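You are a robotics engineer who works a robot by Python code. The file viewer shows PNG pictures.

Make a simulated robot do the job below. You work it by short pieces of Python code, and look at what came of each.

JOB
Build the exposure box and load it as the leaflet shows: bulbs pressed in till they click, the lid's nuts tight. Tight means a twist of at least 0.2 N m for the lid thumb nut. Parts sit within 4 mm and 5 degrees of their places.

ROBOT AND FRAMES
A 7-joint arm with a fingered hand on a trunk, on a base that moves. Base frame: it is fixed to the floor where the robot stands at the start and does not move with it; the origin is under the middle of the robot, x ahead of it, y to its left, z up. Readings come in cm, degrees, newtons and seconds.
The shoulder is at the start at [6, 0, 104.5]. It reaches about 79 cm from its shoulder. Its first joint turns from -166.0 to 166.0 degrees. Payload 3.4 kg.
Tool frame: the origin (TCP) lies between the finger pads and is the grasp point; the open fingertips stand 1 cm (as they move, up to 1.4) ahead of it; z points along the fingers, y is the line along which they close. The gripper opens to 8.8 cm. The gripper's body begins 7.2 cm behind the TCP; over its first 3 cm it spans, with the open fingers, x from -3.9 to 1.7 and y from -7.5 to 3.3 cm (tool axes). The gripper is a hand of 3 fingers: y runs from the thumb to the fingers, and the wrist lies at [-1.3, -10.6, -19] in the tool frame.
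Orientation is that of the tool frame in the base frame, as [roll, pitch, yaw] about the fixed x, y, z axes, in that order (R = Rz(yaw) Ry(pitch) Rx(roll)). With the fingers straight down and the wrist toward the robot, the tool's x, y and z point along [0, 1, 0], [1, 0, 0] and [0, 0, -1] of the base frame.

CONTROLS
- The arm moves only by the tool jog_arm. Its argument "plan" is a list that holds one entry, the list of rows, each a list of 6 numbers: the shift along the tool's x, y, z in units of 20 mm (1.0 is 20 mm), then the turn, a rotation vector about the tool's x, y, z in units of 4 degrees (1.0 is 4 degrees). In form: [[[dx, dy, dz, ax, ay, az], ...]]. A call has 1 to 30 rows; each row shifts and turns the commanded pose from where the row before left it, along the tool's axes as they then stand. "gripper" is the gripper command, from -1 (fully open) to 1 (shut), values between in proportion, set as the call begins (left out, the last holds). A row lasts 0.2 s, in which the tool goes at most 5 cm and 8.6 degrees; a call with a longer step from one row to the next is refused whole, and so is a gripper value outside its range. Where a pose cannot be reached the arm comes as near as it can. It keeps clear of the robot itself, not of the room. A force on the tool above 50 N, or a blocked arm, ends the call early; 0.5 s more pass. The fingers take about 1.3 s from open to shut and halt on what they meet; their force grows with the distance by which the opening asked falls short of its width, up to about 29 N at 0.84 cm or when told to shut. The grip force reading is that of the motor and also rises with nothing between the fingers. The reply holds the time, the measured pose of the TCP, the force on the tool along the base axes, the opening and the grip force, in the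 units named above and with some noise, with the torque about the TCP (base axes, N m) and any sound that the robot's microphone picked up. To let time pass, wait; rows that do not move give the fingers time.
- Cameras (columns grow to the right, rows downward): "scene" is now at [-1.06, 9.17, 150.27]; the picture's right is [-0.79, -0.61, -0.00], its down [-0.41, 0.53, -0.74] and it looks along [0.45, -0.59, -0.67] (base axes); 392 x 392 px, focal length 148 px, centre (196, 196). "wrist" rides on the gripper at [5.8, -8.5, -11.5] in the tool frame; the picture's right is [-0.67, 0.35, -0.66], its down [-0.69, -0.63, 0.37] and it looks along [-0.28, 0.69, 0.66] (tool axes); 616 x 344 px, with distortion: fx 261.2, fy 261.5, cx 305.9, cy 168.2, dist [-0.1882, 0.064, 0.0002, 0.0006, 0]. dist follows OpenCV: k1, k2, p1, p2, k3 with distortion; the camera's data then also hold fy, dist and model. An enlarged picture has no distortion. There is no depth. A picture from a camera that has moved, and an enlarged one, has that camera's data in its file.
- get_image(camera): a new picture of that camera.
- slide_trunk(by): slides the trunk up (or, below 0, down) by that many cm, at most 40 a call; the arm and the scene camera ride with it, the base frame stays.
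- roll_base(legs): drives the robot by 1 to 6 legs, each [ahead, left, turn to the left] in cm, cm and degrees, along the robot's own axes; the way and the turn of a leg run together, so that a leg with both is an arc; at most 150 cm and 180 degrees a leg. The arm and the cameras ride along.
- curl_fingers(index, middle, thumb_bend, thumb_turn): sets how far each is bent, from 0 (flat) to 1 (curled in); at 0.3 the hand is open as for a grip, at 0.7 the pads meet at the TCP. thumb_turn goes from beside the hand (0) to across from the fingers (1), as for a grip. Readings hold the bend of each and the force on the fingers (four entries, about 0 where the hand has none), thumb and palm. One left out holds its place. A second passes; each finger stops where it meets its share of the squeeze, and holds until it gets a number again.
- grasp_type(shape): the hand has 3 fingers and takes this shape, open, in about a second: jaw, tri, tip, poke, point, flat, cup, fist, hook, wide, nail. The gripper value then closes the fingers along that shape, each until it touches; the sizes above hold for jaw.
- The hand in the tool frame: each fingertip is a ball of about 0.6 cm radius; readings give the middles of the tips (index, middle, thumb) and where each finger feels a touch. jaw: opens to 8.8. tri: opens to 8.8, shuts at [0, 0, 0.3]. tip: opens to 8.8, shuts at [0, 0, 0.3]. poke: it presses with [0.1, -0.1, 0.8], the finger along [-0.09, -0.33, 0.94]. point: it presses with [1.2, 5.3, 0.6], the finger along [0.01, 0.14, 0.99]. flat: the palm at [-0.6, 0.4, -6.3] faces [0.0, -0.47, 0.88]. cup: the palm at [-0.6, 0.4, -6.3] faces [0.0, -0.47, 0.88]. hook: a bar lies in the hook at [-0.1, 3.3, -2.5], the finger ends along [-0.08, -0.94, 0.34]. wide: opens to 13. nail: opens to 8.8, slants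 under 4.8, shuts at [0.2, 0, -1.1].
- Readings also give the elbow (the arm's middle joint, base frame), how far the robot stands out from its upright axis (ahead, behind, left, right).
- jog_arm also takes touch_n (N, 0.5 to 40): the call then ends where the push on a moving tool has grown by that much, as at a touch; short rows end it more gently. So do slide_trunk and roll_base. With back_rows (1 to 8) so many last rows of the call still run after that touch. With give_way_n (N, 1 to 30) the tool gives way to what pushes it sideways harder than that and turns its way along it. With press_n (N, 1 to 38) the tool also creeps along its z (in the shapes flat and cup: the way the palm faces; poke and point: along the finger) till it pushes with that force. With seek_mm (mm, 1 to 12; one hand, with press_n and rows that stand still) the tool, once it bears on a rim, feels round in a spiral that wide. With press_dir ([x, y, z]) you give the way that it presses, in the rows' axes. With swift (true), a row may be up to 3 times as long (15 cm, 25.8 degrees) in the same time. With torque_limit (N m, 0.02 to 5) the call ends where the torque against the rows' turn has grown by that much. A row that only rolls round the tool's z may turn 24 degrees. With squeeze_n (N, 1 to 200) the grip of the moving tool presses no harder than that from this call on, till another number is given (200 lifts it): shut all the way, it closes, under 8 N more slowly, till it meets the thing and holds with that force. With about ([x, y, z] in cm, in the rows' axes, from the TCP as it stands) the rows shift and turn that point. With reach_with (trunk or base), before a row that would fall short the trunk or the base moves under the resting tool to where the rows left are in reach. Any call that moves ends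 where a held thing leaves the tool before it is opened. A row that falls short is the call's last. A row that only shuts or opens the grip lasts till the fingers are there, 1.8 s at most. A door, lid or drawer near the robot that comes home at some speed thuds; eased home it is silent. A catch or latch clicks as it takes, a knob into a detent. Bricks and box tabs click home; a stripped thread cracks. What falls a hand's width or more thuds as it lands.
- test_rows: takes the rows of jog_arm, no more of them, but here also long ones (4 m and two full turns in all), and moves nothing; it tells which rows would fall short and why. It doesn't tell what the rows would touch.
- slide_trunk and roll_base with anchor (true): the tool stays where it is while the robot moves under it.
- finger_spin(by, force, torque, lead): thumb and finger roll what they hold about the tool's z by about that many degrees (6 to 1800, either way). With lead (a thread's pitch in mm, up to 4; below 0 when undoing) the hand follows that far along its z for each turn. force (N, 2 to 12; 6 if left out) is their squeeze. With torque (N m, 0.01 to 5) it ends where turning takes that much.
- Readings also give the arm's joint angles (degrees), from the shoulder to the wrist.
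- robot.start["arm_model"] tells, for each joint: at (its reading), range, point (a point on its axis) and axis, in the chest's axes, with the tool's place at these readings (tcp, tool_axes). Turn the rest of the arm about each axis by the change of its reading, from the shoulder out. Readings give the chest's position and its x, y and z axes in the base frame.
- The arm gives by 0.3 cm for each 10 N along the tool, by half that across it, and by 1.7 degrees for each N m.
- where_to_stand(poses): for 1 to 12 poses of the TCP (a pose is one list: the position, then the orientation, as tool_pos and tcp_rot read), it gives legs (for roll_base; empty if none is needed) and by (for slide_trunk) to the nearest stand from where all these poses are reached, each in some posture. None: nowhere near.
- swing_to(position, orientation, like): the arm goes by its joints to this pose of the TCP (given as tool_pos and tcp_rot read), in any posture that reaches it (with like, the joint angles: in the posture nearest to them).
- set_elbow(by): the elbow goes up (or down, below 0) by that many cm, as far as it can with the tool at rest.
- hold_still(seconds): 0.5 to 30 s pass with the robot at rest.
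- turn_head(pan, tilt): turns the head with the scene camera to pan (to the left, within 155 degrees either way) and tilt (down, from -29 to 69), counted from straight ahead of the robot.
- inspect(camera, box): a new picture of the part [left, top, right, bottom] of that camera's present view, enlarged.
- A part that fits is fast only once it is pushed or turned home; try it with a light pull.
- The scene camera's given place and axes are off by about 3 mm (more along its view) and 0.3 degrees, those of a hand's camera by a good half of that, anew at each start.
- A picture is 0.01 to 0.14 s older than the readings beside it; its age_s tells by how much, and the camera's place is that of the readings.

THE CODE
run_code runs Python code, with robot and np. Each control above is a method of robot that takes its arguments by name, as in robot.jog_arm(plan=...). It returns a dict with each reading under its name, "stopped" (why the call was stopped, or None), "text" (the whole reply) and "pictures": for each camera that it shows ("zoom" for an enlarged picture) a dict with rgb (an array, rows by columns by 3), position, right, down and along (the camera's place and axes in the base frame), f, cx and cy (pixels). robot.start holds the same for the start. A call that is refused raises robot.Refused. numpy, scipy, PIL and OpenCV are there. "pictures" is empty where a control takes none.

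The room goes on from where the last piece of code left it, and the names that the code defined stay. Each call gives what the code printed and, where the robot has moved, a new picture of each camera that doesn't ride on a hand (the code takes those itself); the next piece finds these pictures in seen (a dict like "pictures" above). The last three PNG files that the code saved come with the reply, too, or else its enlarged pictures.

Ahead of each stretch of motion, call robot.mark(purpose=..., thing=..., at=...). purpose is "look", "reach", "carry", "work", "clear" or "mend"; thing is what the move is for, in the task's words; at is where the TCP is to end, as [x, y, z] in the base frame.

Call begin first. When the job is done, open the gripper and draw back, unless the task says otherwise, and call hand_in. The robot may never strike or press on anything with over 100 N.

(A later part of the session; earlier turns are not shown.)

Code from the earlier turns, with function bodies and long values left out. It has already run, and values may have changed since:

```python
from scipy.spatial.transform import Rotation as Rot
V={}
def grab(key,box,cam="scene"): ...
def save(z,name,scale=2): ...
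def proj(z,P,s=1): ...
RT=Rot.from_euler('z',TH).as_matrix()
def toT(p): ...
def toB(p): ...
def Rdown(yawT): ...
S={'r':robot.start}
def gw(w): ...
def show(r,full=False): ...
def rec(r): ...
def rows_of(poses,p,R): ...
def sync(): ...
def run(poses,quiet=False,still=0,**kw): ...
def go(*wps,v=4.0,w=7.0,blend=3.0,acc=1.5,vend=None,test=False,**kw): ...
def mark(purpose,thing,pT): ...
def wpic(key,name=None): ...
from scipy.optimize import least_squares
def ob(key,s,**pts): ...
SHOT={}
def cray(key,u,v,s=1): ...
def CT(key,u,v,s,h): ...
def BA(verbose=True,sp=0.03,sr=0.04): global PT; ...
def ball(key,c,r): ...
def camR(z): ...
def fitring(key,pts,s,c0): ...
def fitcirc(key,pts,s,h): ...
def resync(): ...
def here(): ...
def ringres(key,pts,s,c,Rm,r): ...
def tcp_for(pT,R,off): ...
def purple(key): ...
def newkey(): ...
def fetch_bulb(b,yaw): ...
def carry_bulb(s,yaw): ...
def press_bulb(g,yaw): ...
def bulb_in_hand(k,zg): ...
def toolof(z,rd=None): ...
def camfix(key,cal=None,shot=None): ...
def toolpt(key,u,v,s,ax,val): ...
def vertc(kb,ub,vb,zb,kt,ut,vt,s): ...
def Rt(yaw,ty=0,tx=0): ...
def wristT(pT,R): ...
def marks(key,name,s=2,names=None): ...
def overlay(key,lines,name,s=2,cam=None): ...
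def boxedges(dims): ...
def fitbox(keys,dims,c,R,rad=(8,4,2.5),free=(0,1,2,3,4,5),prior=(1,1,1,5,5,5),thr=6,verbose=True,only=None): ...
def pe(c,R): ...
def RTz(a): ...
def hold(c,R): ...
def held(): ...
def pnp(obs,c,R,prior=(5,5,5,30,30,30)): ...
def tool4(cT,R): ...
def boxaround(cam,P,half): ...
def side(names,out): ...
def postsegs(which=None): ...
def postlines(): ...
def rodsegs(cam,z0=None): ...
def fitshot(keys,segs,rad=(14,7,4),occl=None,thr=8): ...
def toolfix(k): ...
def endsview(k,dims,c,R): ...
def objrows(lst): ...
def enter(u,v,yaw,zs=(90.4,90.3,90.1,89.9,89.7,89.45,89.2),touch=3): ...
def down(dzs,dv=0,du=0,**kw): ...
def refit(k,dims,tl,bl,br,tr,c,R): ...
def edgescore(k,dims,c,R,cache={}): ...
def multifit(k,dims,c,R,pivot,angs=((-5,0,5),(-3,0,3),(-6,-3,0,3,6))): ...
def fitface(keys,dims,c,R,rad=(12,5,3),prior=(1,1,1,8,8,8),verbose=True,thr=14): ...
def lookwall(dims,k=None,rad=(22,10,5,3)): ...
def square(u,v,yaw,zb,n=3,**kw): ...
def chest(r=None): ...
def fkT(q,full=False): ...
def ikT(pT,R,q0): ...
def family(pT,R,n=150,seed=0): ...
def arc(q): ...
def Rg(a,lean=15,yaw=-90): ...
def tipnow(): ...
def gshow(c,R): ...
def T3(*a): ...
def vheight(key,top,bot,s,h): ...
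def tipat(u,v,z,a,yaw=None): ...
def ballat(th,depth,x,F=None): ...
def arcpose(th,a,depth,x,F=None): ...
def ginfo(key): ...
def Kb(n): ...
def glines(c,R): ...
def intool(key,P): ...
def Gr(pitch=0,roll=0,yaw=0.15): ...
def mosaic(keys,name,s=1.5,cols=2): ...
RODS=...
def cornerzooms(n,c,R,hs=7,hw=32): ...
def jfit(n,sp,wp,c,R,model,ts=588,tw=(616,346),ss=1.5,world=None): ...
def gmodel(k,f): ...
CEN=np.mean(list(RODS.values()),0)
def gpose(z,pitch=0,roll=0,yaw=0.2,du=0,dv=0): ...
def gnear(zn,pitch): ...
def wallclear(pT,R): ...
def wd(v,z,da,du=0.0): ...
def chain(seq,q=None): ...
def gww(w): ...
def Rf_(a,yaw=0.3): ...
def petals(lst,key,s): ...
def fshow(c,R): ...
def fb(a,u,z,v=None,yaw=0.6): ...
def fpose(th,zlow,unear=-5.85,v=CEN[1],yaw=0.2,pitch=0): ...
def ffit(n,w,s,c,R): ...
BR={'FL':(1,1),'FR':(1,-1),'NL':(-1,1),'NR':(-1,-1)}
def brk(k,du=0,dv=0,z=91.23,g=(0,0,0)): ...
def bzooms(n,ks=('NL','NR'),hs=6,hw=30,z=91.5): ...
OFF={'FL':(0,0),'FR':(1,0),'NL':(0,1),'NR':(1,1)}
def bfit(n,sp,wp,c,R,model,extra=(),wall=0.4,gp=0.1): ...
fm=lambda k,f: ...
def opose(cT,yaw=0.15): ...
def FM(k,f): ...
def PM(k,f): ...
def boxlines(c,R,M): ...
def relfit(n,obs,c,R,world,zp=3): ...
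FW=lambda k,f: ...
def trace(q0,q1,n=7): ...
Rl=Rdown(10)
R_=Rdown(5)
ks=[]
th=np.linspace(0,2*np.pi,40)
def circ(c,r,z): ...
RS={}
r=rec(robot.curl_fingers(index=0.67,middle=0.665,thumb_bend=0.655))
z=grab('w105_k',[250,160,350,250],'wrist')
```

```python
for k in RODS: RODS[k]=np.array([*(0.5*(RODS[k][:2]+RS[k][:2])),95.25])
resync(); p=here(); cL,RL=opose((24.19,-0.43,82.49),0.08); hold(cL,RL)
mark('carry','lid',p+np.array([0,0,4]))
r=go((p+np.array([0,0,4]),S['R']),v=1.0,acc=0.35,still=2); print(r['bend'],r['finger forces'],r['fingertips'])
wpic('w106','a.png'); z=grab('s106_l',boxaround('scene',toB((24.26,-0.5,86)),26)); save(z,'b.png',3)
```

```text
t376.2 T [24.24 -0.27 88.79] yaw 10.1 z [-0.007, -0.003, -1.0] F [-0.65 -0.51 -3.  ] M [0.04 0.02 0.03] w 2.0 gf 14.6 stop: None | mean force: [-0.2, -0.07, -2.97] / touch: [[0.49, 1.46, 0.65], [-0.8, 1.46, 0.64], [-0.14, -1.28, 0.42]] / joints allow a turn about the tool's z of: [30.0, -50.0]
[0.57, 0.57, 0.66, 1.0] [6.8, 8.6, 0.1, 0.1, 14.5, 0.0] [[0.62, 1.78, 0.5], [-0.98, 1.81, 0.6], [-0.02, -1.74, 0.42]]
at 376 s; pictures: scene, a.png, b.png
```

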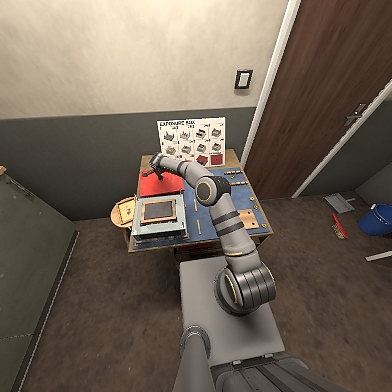

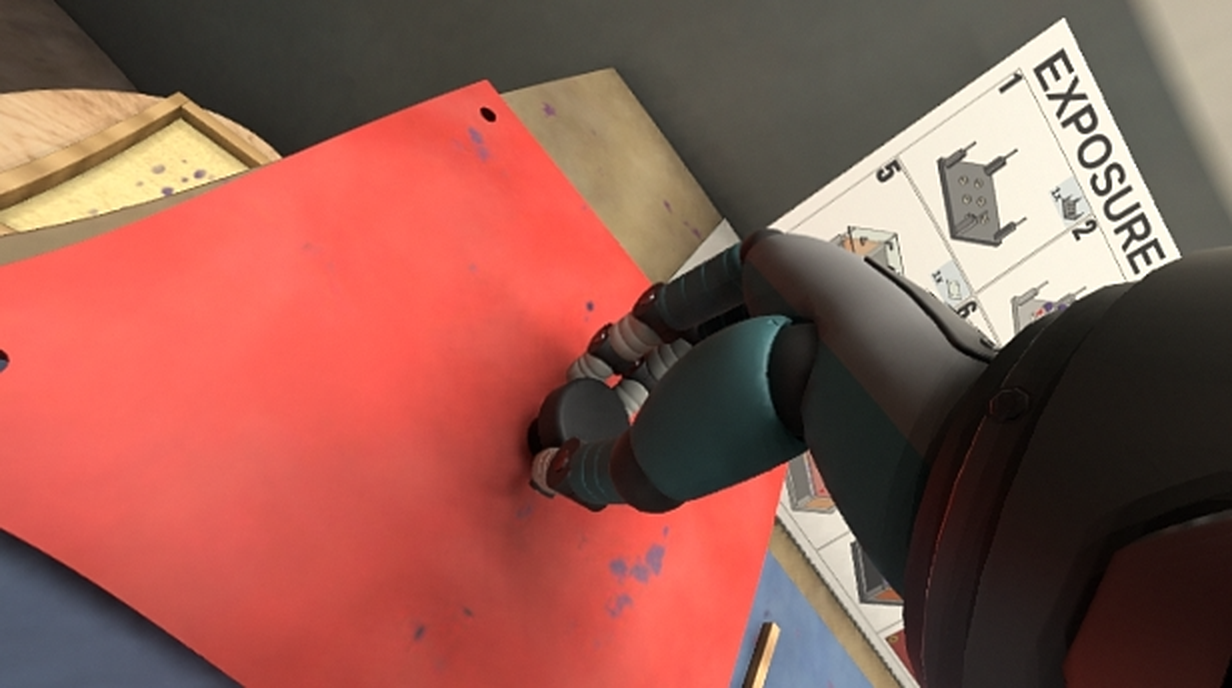

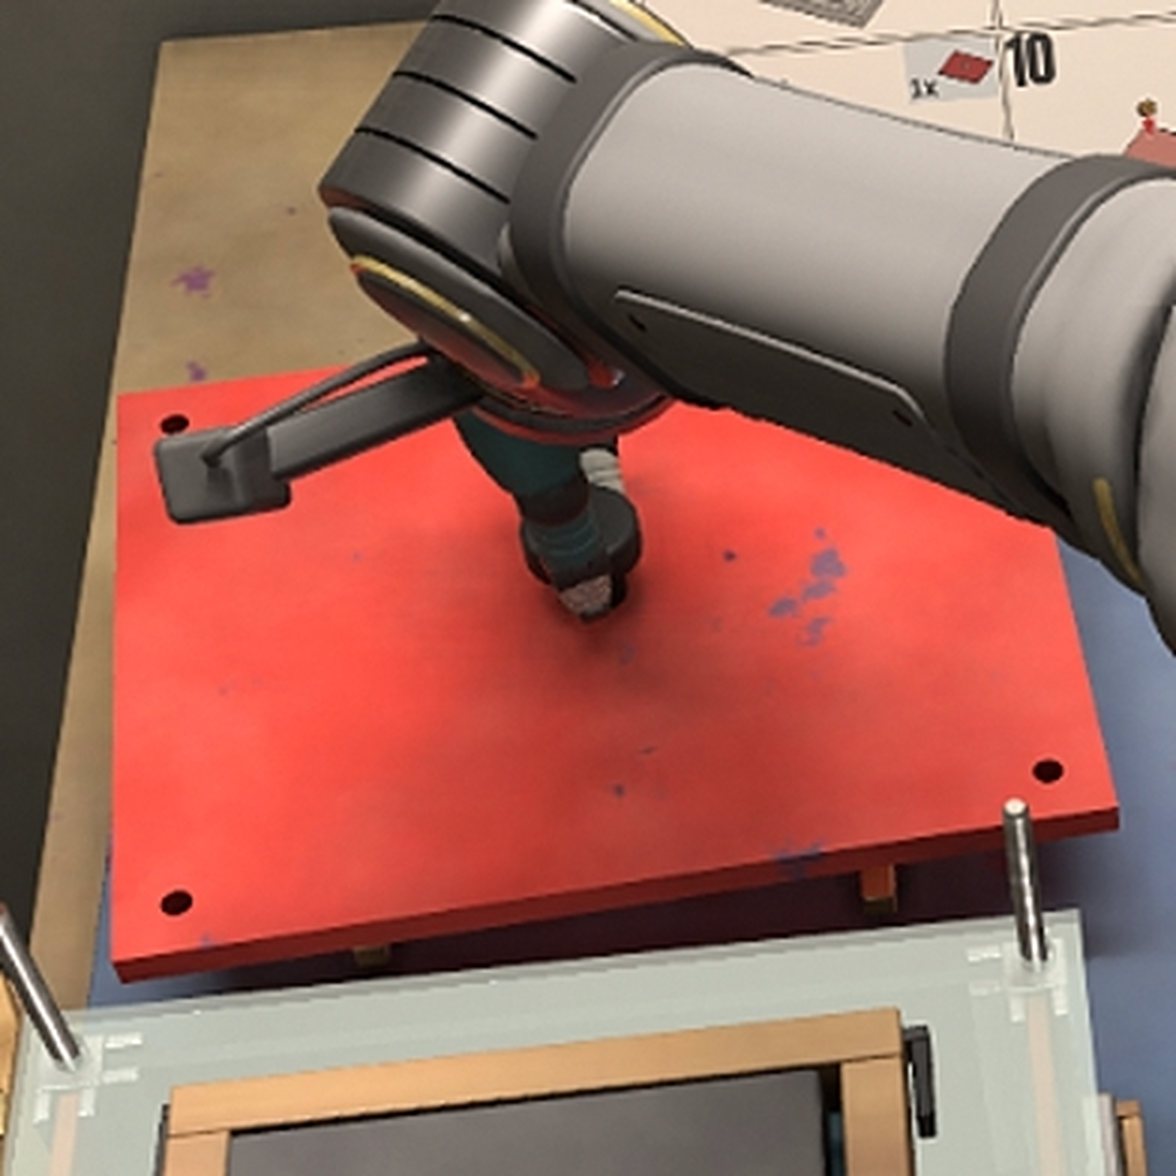

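```python
print(CT('w104',474,138,2,82.49).round(2),CT('w104',474,169,2,82.49).round(2),CT('s103_l',1148,255,3,82.49).round(2),CT('s103_l',1084,307,3,82.49).round(2))
def LM(k,f):
    a,b=BR[k]
    return {'h':(8.53*a,10.52*b,0),'hb':(8.53*a,10.52*b,-0.8),'o':(10.03*a,12.02*b,0),'b':(10.03*a,12.02*b,-0.8)}[f]
o=[('w106',488,114,2,LM('FL','h')),('w106',487,79,2,LM('FL','o')),
('s106_l',175,423,3,LM('FL','h')),('s106_l',118,395,3,LM('FL','o')),('s106_l',176,902,3,LM('NL','h')),('s106_l',112,963,3,LM('NL','o')),('s106_l',122,983,3,LM('NL','b')),('s106_l',1048,770,3,LM('NR','h')),('s106_l',1117,807,3,LM('NR','o')),('s106_l',1119,828,3,LM('NR','b'))]
def lshow(c,R): print('c',toT(c).round(2),'ypr',Rot.from_matrix(RT.T@R).as_euler('ZXY',degrees=True).round(2),{k:toT(c+R@np.array(LM(k,'hb'))).round(2).tolist() for k in BR})
c,R=pnp(o,*held(),prior=(.5,.5,.3,20,20,20)); lshow(c,R); lshow(*held())
overlay('w106',boxlines(c,R,LM),'a.png',2)
```

```text
[33.86 11.48 82.49] [32.55 10.03 82.49] [ 34.18 -12.41  82.49] [ 32.7  -10.9   82.49]
pnp res 0.64
c [24.48 -0.42 86.27] ypr [5.17 0.91 0.13] {'FL': [32.02, 10.84, 85.62], 'FR': [33.92, -10.11, 85.28], 'NL': [15.03, 9.3, 85.66], 'NR': [16.93, -11.65, 85.32]}
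c [24.19 -0.43 86.49] ypr [ 0.08  0.   -0.  ] {'FL': [32.71, 10.1, 85.69], 'FR': [32.73, -10.94, 85.69], 'NL': [15.65, 10.08, 85.69], 'NR': [15.67, -10.96, 85.69]}
at 376 s; pictures: a.png
```

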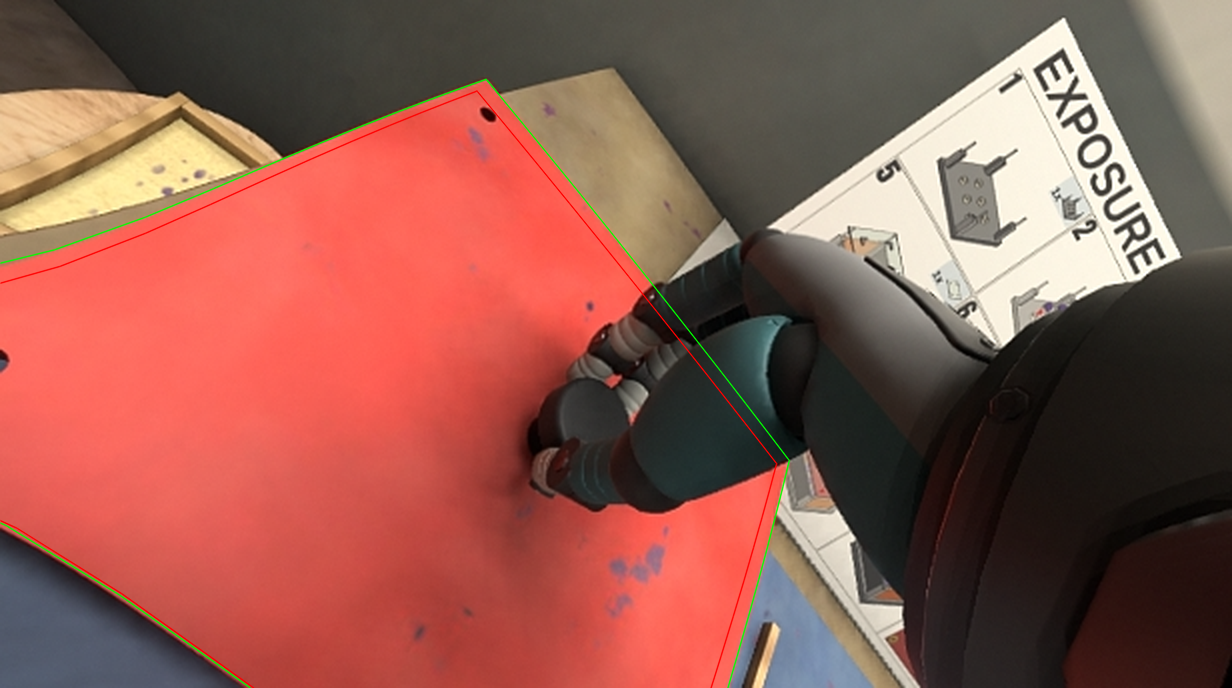

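```python
p0,R0=S['p'].copy(),S['R'].copy(); toolfix('w106'); hold(c,R); S['p'],S['R']=p0,R0
RC=np.mean([RODS[k] for k in RODS],0); ry=np.degrees(np.mean([np.arctan2(*(RODS['FL']-RODS['NL'])[[1,0]]),np.arctan2(*(RODS['FR']-RODS['NR'])[[1,0]]),np.arctan2(-(RODS['FL']-RODS['FR'])[0],(RODS['FL']-RODS['FR'])[1]),np.arctan2(-(RODS['NL']-RODS['NR'])[0],(RODS['NL']-RODS['NR'])[1])]))
print(RC,ry); Rb=Gr(0,0,ry)
seq=[tool4((22.5,-0.45,98.6),Gr(0.3,0,2)),tool4((RC[0]+3,RC[1],98.6),Rb),tool4((RC[0],RC[1],96.75),Rb)]
chain(seq)
mark('carry','lid',seq[-1][0])
r=go(*seq,v=2.2,w=2,acc=0.35,blend=3.0,still=3); print(r['bend'],r['finger forces'],r['joint angles'])
wpic('w107','a.png'); z=grab('s107_l',boxaround('scene',toB((RC[0],RC[1],95)),36)); save(z,'b.png',3)
```

```text
[-0.57 -0.52 95.25] 0.19582928955287732
[ 22.3  -0.3 101.1] [ -9.  50.  41.  52. -54.  57.  41.] e 0.00 wrist [ 12.   -2.6 120.2] elbow [-13. -22. 119.]
[  2.2  -0.3 101.1] [  1.   9.  48. 109. -45.  45.  67.] e 0.00 wrist [ -8.2  -2.2 120.2] elbow [-28. -25. 130.]
[-0.8 -0.3 99.2] [  0.   5.  49. 116. -46.  42.  72.] e 0.00 wrist [-11.2  -2.2 118.3] elbow [-29. -24. 130.]
t381.5 T [-1.06 -0.34 99.2 ] yaw 5.2 z [-0.002, -0.012, -1.0] F [ 0.86  0.28 -1.9 ] M [ 0.02  0.02 -0.01] w 1.97 gf 14.6 stop: None | mean force: [0.42, -0.19, -2.96] / touch: [[0.53, 1.37, 0.59], [-0.8, 1.47, 0.69], [-0.09, -1.26, 0.44]] / joints allow a turn about the tool's z of: [110.0, -20.0]
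[0.58, 0.57, 0.66, 1.0] [7.0, 8.5, 0.1, 0.1, 14.1, 0.1] [-2.2, 4.1, 46.3, 116.5, -44.5, 41.1, 72.1]
at 382 s; pictures: scene, a.png, b.png
```

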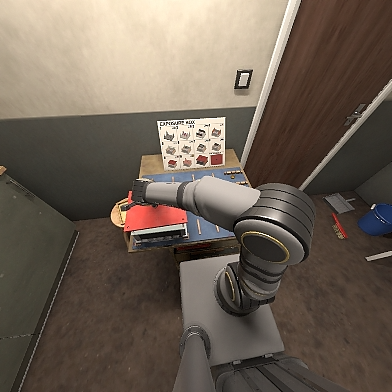

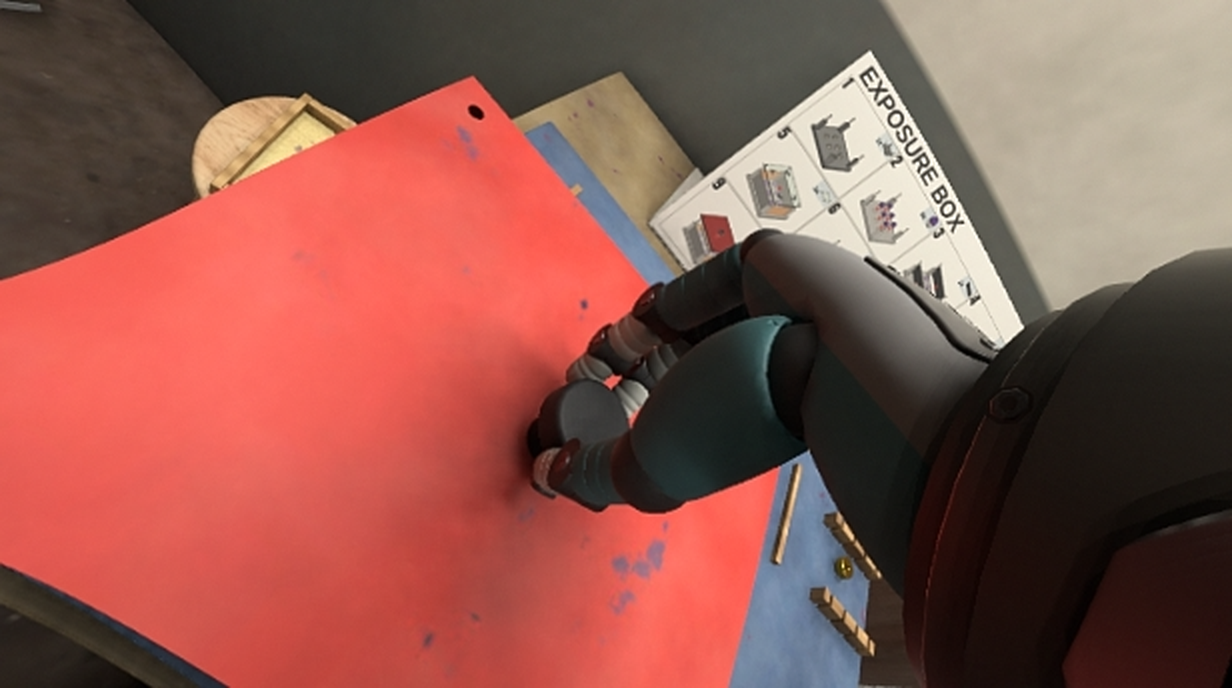

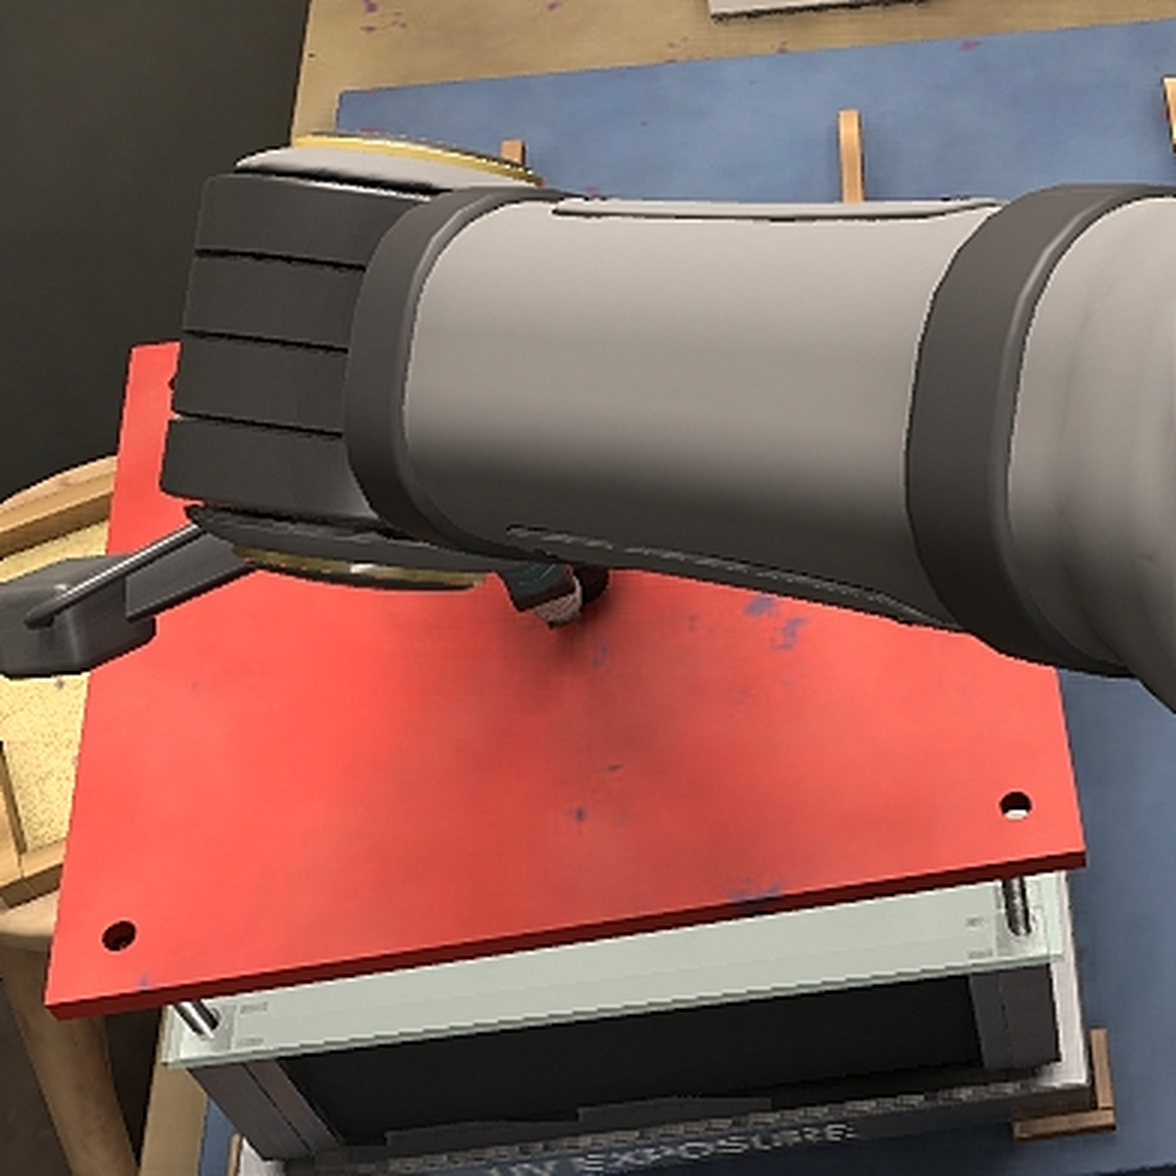

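```python
def lzooms(n,c,R):
    ks=[]
    for k in ('FL','FR','NL','NR'):
        P=c+R@np.array(LM(k,'h'))+np.array([0,0,-1.5 if k[0]=='N' else 0]); grab(f's{n}_{k}',boxaround('scene',P,5)); ks.append(f's{n}_{k}')
    mosaic(ks,'a.png',1.5)
    kw=[]
    for k in ('FL','FR','NL','NR'):
        P=c+R@np.array(LM(k,'h')); grab(f'w{n}_{k}',boxaround('wrist',P,30),'wrist'); kw.append(f'w{n}_{k}')
    mosaic(kw,'b.png',1)
lzooms(107,*held())
print(V['s104_NR']['position'],V['s107_NR']['position'])
```

```text
tile (588, 588, 3)
tile (346, 616, 3)
[ 16.43  -2.42 148.93] [ 16.36  -2.38 148.98]
at 382 s; pictures: a.png, b.png
```

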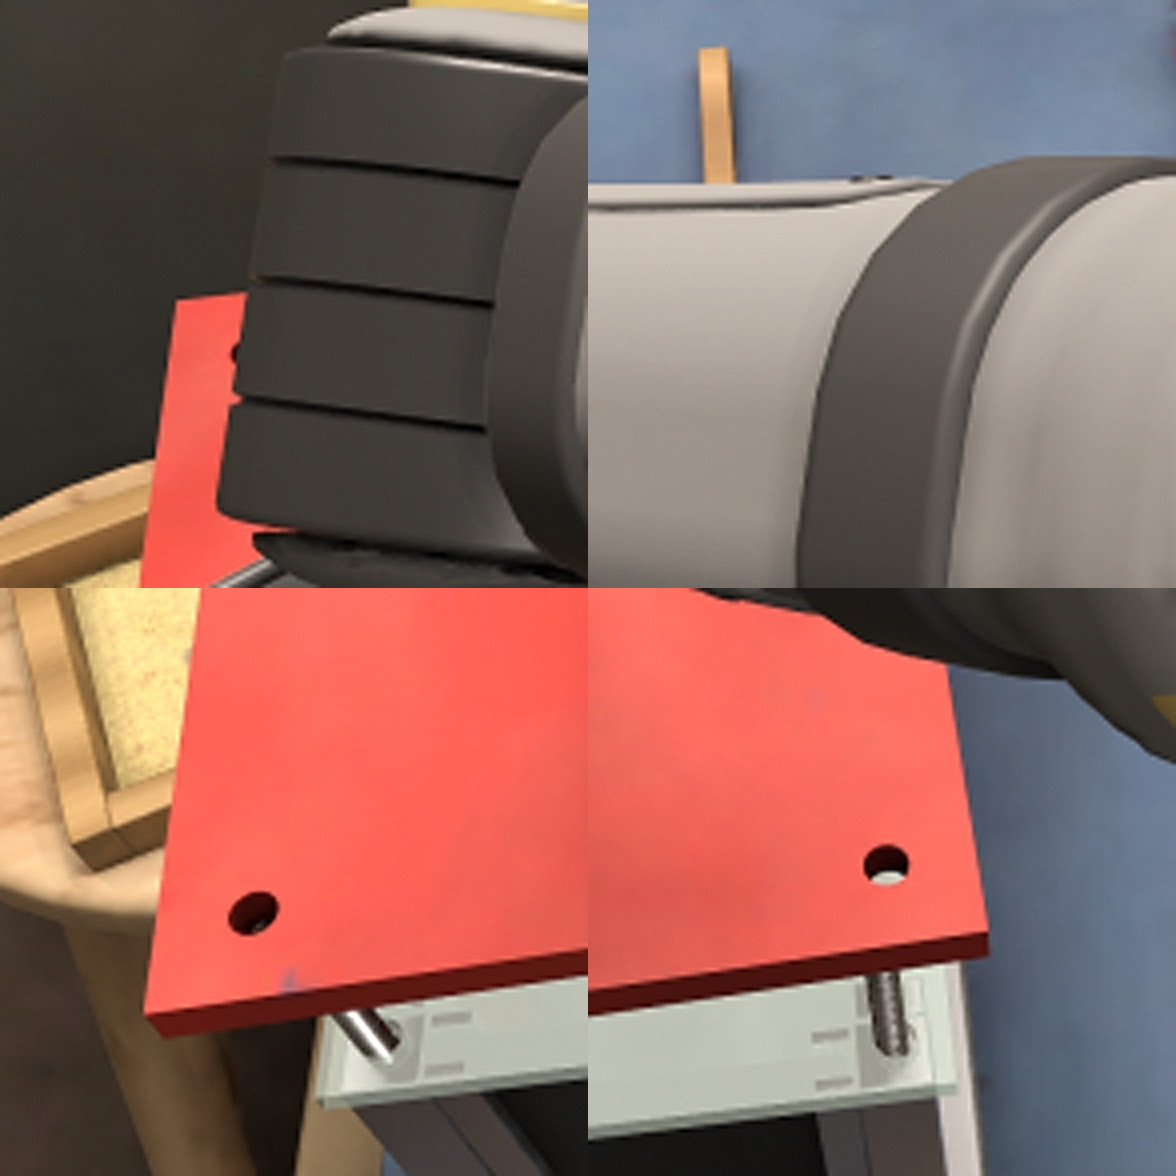

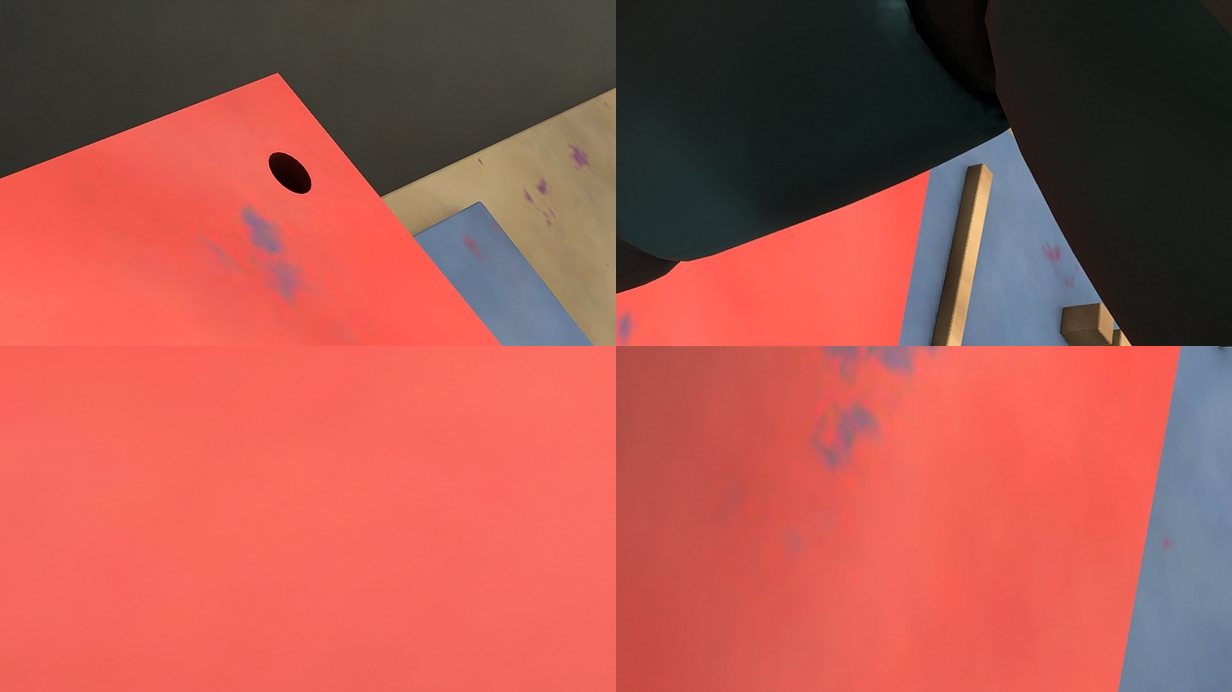

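```python
def tile(n,k,x,y,cam='s'): return (f's{n}_{k}',x-OFF[k][0]*588,y-OFF[k][1]*588,1.5) if cam=='s' else (f'w{n}_{k}',x-OFF[k][0]*616,y-OFF[k][1]*346,1)
MK={'NL1':toB(CT(*tile(104,'NL',427,947),89.85)),'NL2':toB(CT(*tile(104,'NL',421,997),89.85)),'NR1':toB(CT(*tile(104,'NR',829,989),89.85)),'NR2':toB(CT(*tile(104,'NR',833,1038),89.85))}
RSa={k:RS[k].copy() for k in RS}
hu=np.mean([RS['FL'][0]-RS['NL'][0],RS['FR'][0]-RS['NR'][0]])/2; hv=np.mean([RS['FL'][1]-RS['FR'][1],RS['NL'][1]-RS['NR'][1]])/2; print(hu,hv)
def lfit(n,pts,marks,edges,c,R):
    def model(k,f,x):
        a,b=BR[k]; e=1.5+x[18]; t=0.8+x[19]
        return np.array({'h':(hu*a,hv*b,0),'o':((hu+e)*a,(hv+e)*b,0),'b':((hu+e)*a,(hv+e)*b,-t)}[f])
    def pose(x): return c+R@x[:3],R@Rot.from_rotvec(x[3:6],degrees=True).as_matrix()
    def res(x):
        cc,RR=pose(x); sh={f's{n}':x[6:12],f'w{n}':x[12:18]}; out=[]
        for (key,u,v,s),k,f in pts: out.append((proj(camfix(key,None,sh),cc+RR@model(k,f,x))[0]-np.array([u,v])/s)/(0.7 if key[0]=='s' else 1.5))
        for (key,u,v,s),P in marks: out.append((proj(camfix(key,None,sh),P)[0]-np.array([u,v])/s)/0.7)
        for (key,u,v,s),k1,k2 in edges:
            z=camfix(key,None,sh); L=cc+np.linspace(model(k1,'o',x),model(k2,'o',x),400)@RR.T; L=L[((L-z['position'])@z['along'])/np.linalg.norm(L-z['position'],axis=1)>0.35]
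            p=proj(z,L); q=np.array([u,v])/s; i=min(np.argmin(np.linalg.norm(p-q,axis=1)),len(p)-2); t=p[i+1]-p[i]; t/=np.linalg.norm(t)
            out.append(np.array([t[0]*(q-p[i])[1]-t[1]*(q-p[i])[0],0])/1.5)
        return np.concatenate(out+[x[:6]/np.array([1,1,.5,10,10,10]),x[6:18]/np.array([.08,.08,.05,.08,.08,.08,.15,.15,.15,.25,.25,.25]),x[18:]/0.05])
    o=least_squares(res,np.zeros(20),loss='soft_l1',diff_step=None); SHOT[f's{n}']=o.x[6:12]; SHOT[f'w{n}']=o.x[12:18]
    m=len(pts)+len(marks)+len(edges); print('res',[round(float(np.linalg.norm(o.fun[2*i:2*i+2])),1) for i in range(m)],'shots',o.x[6:].round(2))
    cc,RR=pose(o.x); print('centre',toT(cc).round(2),'ypr',Rot.from_matrix(RT.T@RR).as_euler('ZXY',degrees=True).round(2))
    for k in BR: print(k,'hole bottom - rod top',(toT(cc+RR@(model(k,'h',o.x)-np.array([0,0,0.8+o.x[19]])))-RS[k]).round(2))
    return cc,RR
n=107
pts=[(tile(n,'FL',176,301),'FL','o'),(tile(n,'NL',254,913),'NL','h'),(tile(n,'NL',144,1016),'NL','o'),(tile(n,'NL',160,1037),'NL','b'),(tile(n,'NR',886,864),'NR','h'),(tile(n,'NR',987,931),'NR','o'),(tile(n,'NR',989,956),'NR','b'),
(tile(n,'FL',290,173,'w'),'FL','h'),(tile(n,'FL',278,72,'w'),'FL','o')]
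marks=[(tile(n,'NL',451,1019),MK['NL1']),(tile(n,'NL',445,1069),MK['NL2']),(tile(n,'NR',830,1036),MK['NR1']),(tile(n,'NR',833,1084),MK['NR2'])]
edges=[(tile(n,'FR',931,171,'w'),'FR','NR'),(tile(n,'NR',1181,346,'w'),'FR','NR'),(tile(n,'NR',1118,692,'w'),'FR','NR'),(tile(n,'FL',502,345,'w'),'FL','FR'),(tile(n,'FL',0,178,'w'),'FL','NL'),(tile(n,'NR',946,665),'FR','NR'),(('w107',2,279,2),'FL','NL'),(('w107',256,686,2),'NL','NR')]
c,R=lfit(n,pts,marks,edges,*held())
```

```text
8.519384010383188 10.500391131821623
res [0.5, 0.3, 1.3, 1.0, 1.3, 0.8, 1.6, 0.4, 0.4, 0.4, 0.5, 1.0, 0.9, 0.5, 0.1, 0.0, 0.7, 0.1, 0.5, 0.1, 2.1] shots [-0.03  0.02  0.04  0.    0.04  0.04 -0.03  0.09 -0.09  0.04 -0.24  0.21  0.01 -0.01]
centre [-0.89 -0.46 96.6 ] ypr [2.67 0.96 0.58]
FL hole bottom - rod top [-0.82  0.45  0.64]
FR hole bottom - rod top [0.1  0.46 0.29]
NL hole bottom - rod top [-0.78 -0.31  0.82]
NR hole bottom - rod top [ 0.1  -0.28  0.46]
at 382 s; pictures: none, as the robot has not moved
```

```python
toolfix('w107'); hold(c,R); print(here())
RC=np.mean([RS[k] for k in RS],0); print(RC); Rb=Gr(0,0,0.15)
A=tool4((RC[0],RC[1],96.4),Rb)
r=go(A,v=0.2,w=0.6,acc=0.3,still=3,touch_n=3)
wpic('w108','c.png'); lzooms(108,*held())
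```

```text
[-1.21 -0.32 99.13]
[-0.55 -0.53 95.25]
t383.3 T [-0.65 -0.39 98.97] yaw 2.6 z [0.009, -0.035, -0.999] F [ 0.25  0.66 -3.2 ] M [0.02 0.01 0.  ] w 1.97 gf 14.5 stop: None | mean force: [0.37, 0.0, -3.23] / touch: [[0.5, 1.42, 0.58], [-0.81, 1.5, 0.61], [-0.09, -1.32, 0.41]] / joints allow a turn about the tool's z of: [110.0, -20.0]
tile (588, 588, 3)
tile (346, 616, 3)
at 383 s; pictures: scene, c.png, a.png, b.png
```

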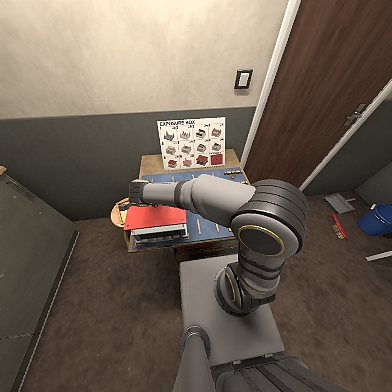

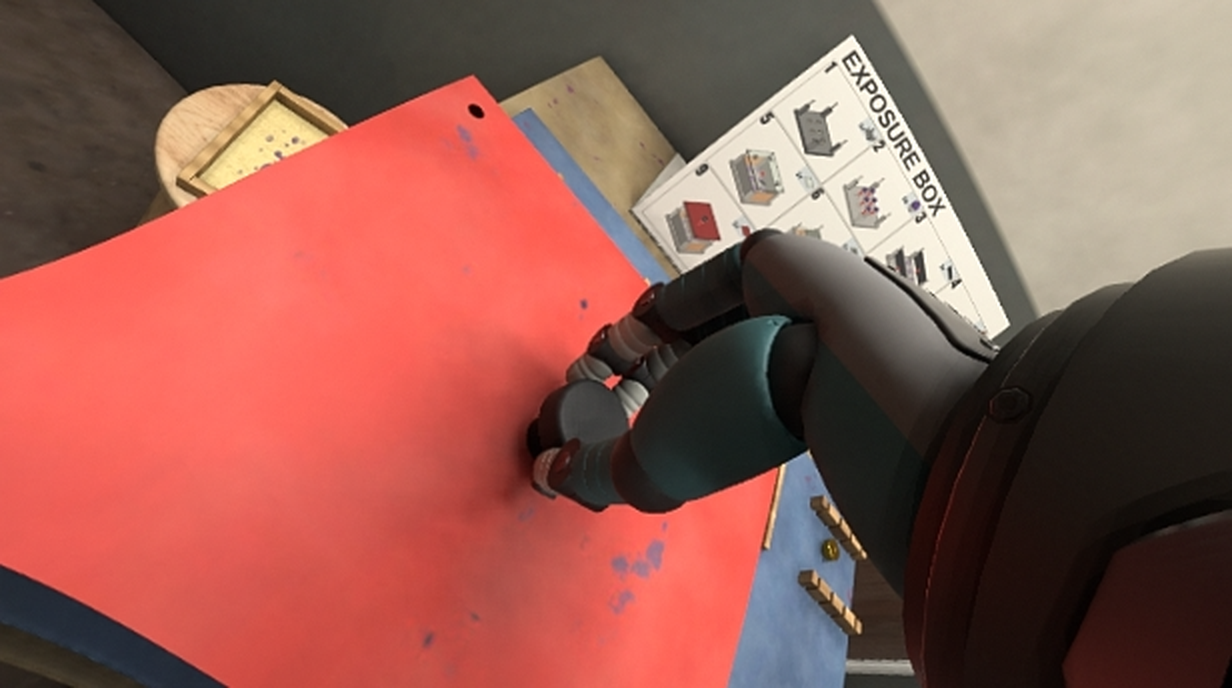

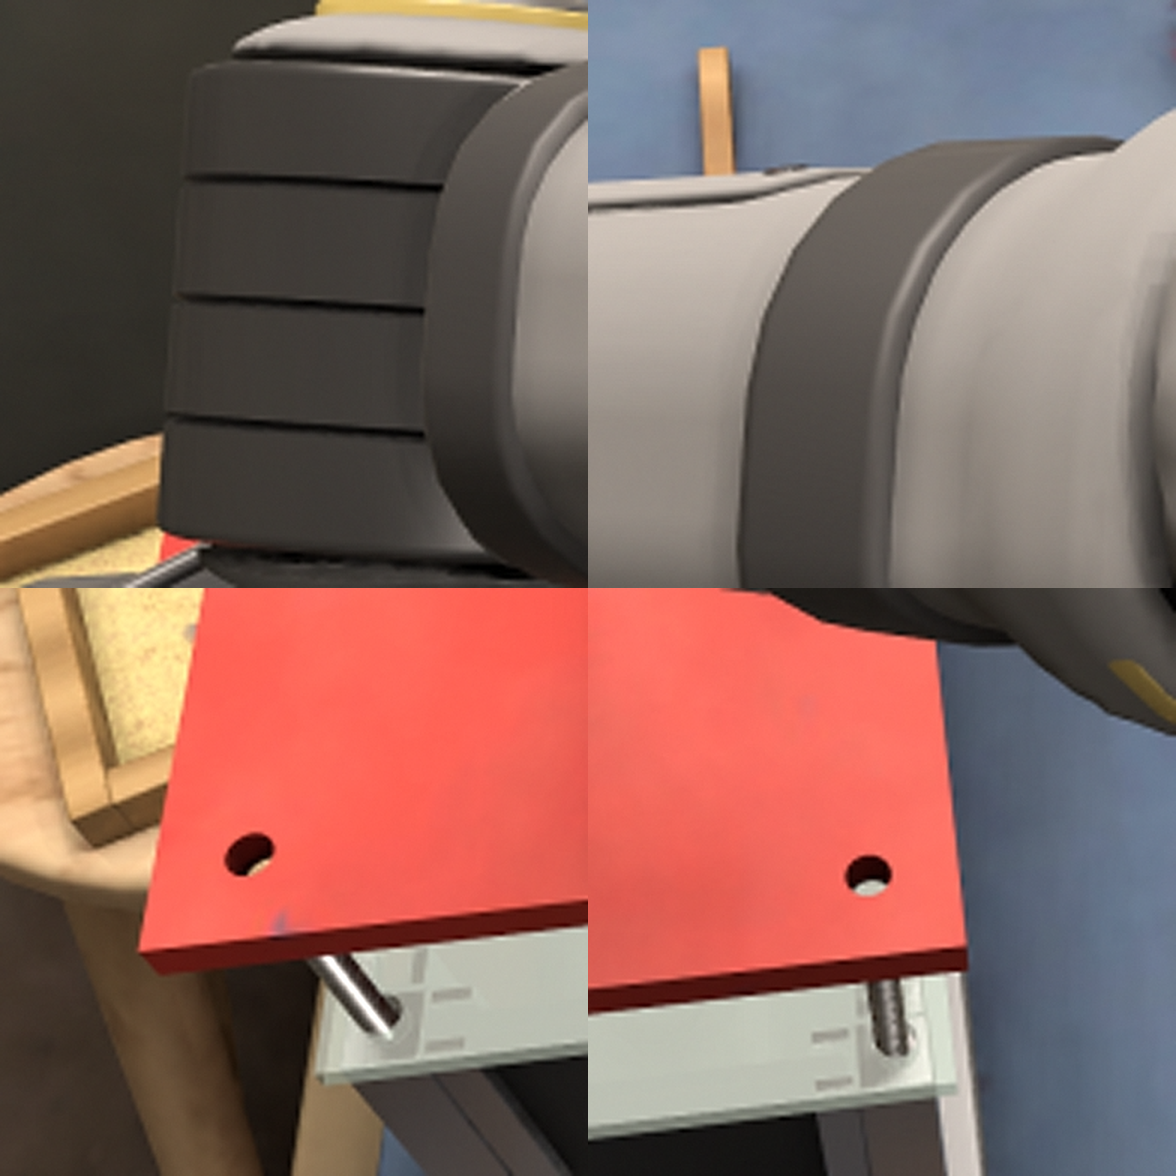

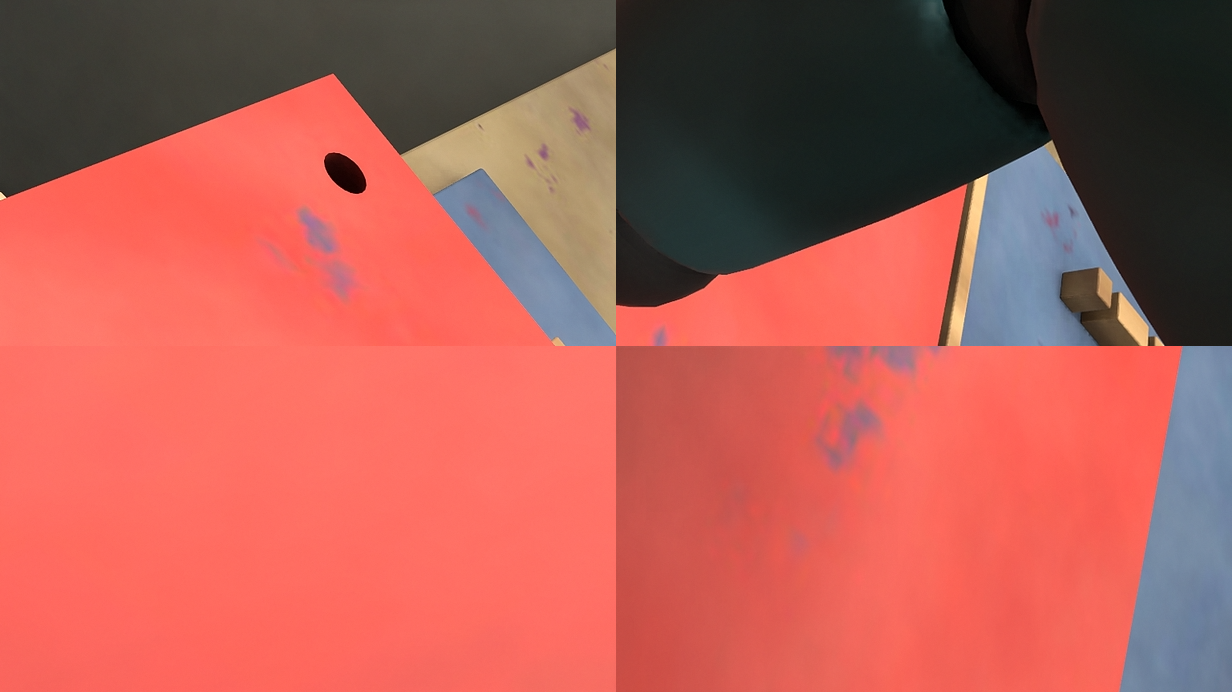

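```python
n=108
pts=[(tile(n,'NL',250,854),'NL','h'),(tile(n,'NL',139,953),'NL','o'),(tile(n,'NL',157,976),'NL','b'),(tile(n,'NR',868,875),'NR','h'),(tile(n,'NR',966,946),'NR','o'),(tile(n,'NR',969,969),'NR','b'),
(tile(n,'FL',345,173,'w'),'FL','h'),(tile(n,'FL',333,73,'w'),'FL','o')]
marks=[(tile(n,'NL',451,995),MK['NL1']),(tile(n,'NL',445,1045),MK['NL2']),(tile(n,'NR',830,1036),MK['NR1']),(tile(n,'NR',833,1084),MK['NR2'])]
edges=[(tile(n,'FR',968,183,'w'),'FR','NR'),(tile(n,'NR',1182,346,'w'),'FR','NR'),(tile(n,'NR',1120,692,'w'),'FR','NR'),(tile(n,'FL',556,345,'w'),'FL','FR'),(tile(n,'FL',0,200,'w'),'FL','NL'),(tile(n,'NR',936,643),'FR','NR'),(tile(n,'NL',203,590),'FL','NL'),(('w108',2,279,2),'FL','NL'),(('w108',256,686,2),'NL','NR')]
lshow(*held()); c,R=lfit(n,pts,marks,edges,*held())
```

```text
c [-0.55 -0.53 96.4 ] ypr [0.15 0.   0.  ] {'FL': [7.95, 10.01, 95.6], 'FR': [8.0, -11.03, 95.6], 'NL': [-9.11, 9.97, 95.6], 'NR': [-9.06, -11.07, 95.6]}
res [1.2, 1.3, 0.9, 0.6, 0.5, 0.1, 0.4, 0.4, 0.4, 0.4, 1.0, 0.9, 0.4, 0.4, 0.3, 0.4, 0.1, 0.1, 0.6, 0.2, 1.4] shots [-0.03  0.02  0.05 -0.01  0.03  0.04 -0.05  0.11 -0.2  -0.06 -0.1   0.3   0.01  0.02]
centre [-0.53 -0.55 96.47] ypr [-0.08 -0.19 -0.08]
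FL hole bottom - rod top [ 0.07 -0.06  0.37]
FR hole bottom - rod top [-0.01 -0.07  0.44]
NL hole bottom - rod top [0.09 0.   0.35]
NR hole bottom - rod top [-0.04  0.01  0.42]
at 383 s; pictures: none, as the robot has not moved
```

```python
toolfix('w108'); hold(c,R)
Rb=Gr(0,0,0.17)
A=tool4((RC[0]-0.02,RC[1],96.2),Rb); B=tool4((RC[0]-0.02,RC[1],95.2),Rb); C=tool4((RC[0]-0.02,RC[1],93.1),Rb)
mark('carry','lid',C[0])
ps=objrows([((RC[0]-0.02,RC[1],z),Rb) for z in [96.35,96.2,96.05,95.9,95.75,95.6,95.4,95.15,94.85,94.55,94.25,94.0,93.8,93.6,93.45,93.3,93.15,93.0]])
r=run(ps,touch_n=4); print(r['finger forces']); lshow(*held())
wpic('w109','c.png'); lzooms(109,*held())
```

```text
t387.1 T [-0.67 -0.32 96.39] yaw 2.7 z [0.007, -0.035, -0.999] F [-0.31  0.19 -0.7 ] M [ 0.   -0.01  0.  ] w 1.97 gf 15.1 stop: stopped in row 16: the force on the tool changed by as much as was asked; the commanded pose now lies on the row's line, as far along as the tool got | touch: [[0.52, 1.45, 0.49], [-0.87, 1.53, 0.63], [-0.1, -1.27, 0.33]] / joints allow a turn about the tool's z of: [130.0, -20.0] / stopped in row 16: the force on the tool changed by as much as was asked; the commanded pose now lies on the row's line, as far along as the tool got
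[7.3, 8.3, 0.1, 0.0, 14.7, 0.0]
c [-0.29 -0.54 93.84] ypr [ 0.27 -0.53  0.  ] {'FL': [8.19, 10.02, 92.94], 'FR': [8.29, -11.02, 93.14], 'NL': [-8.87, 9.94, 92.94], 'NR': [-8.77, -11.1, 93.14]}
tile (588, 588, 3)
tile (346, 616, 3)
at 387 s; pictures: scene, c.png, a.png, b.png
```

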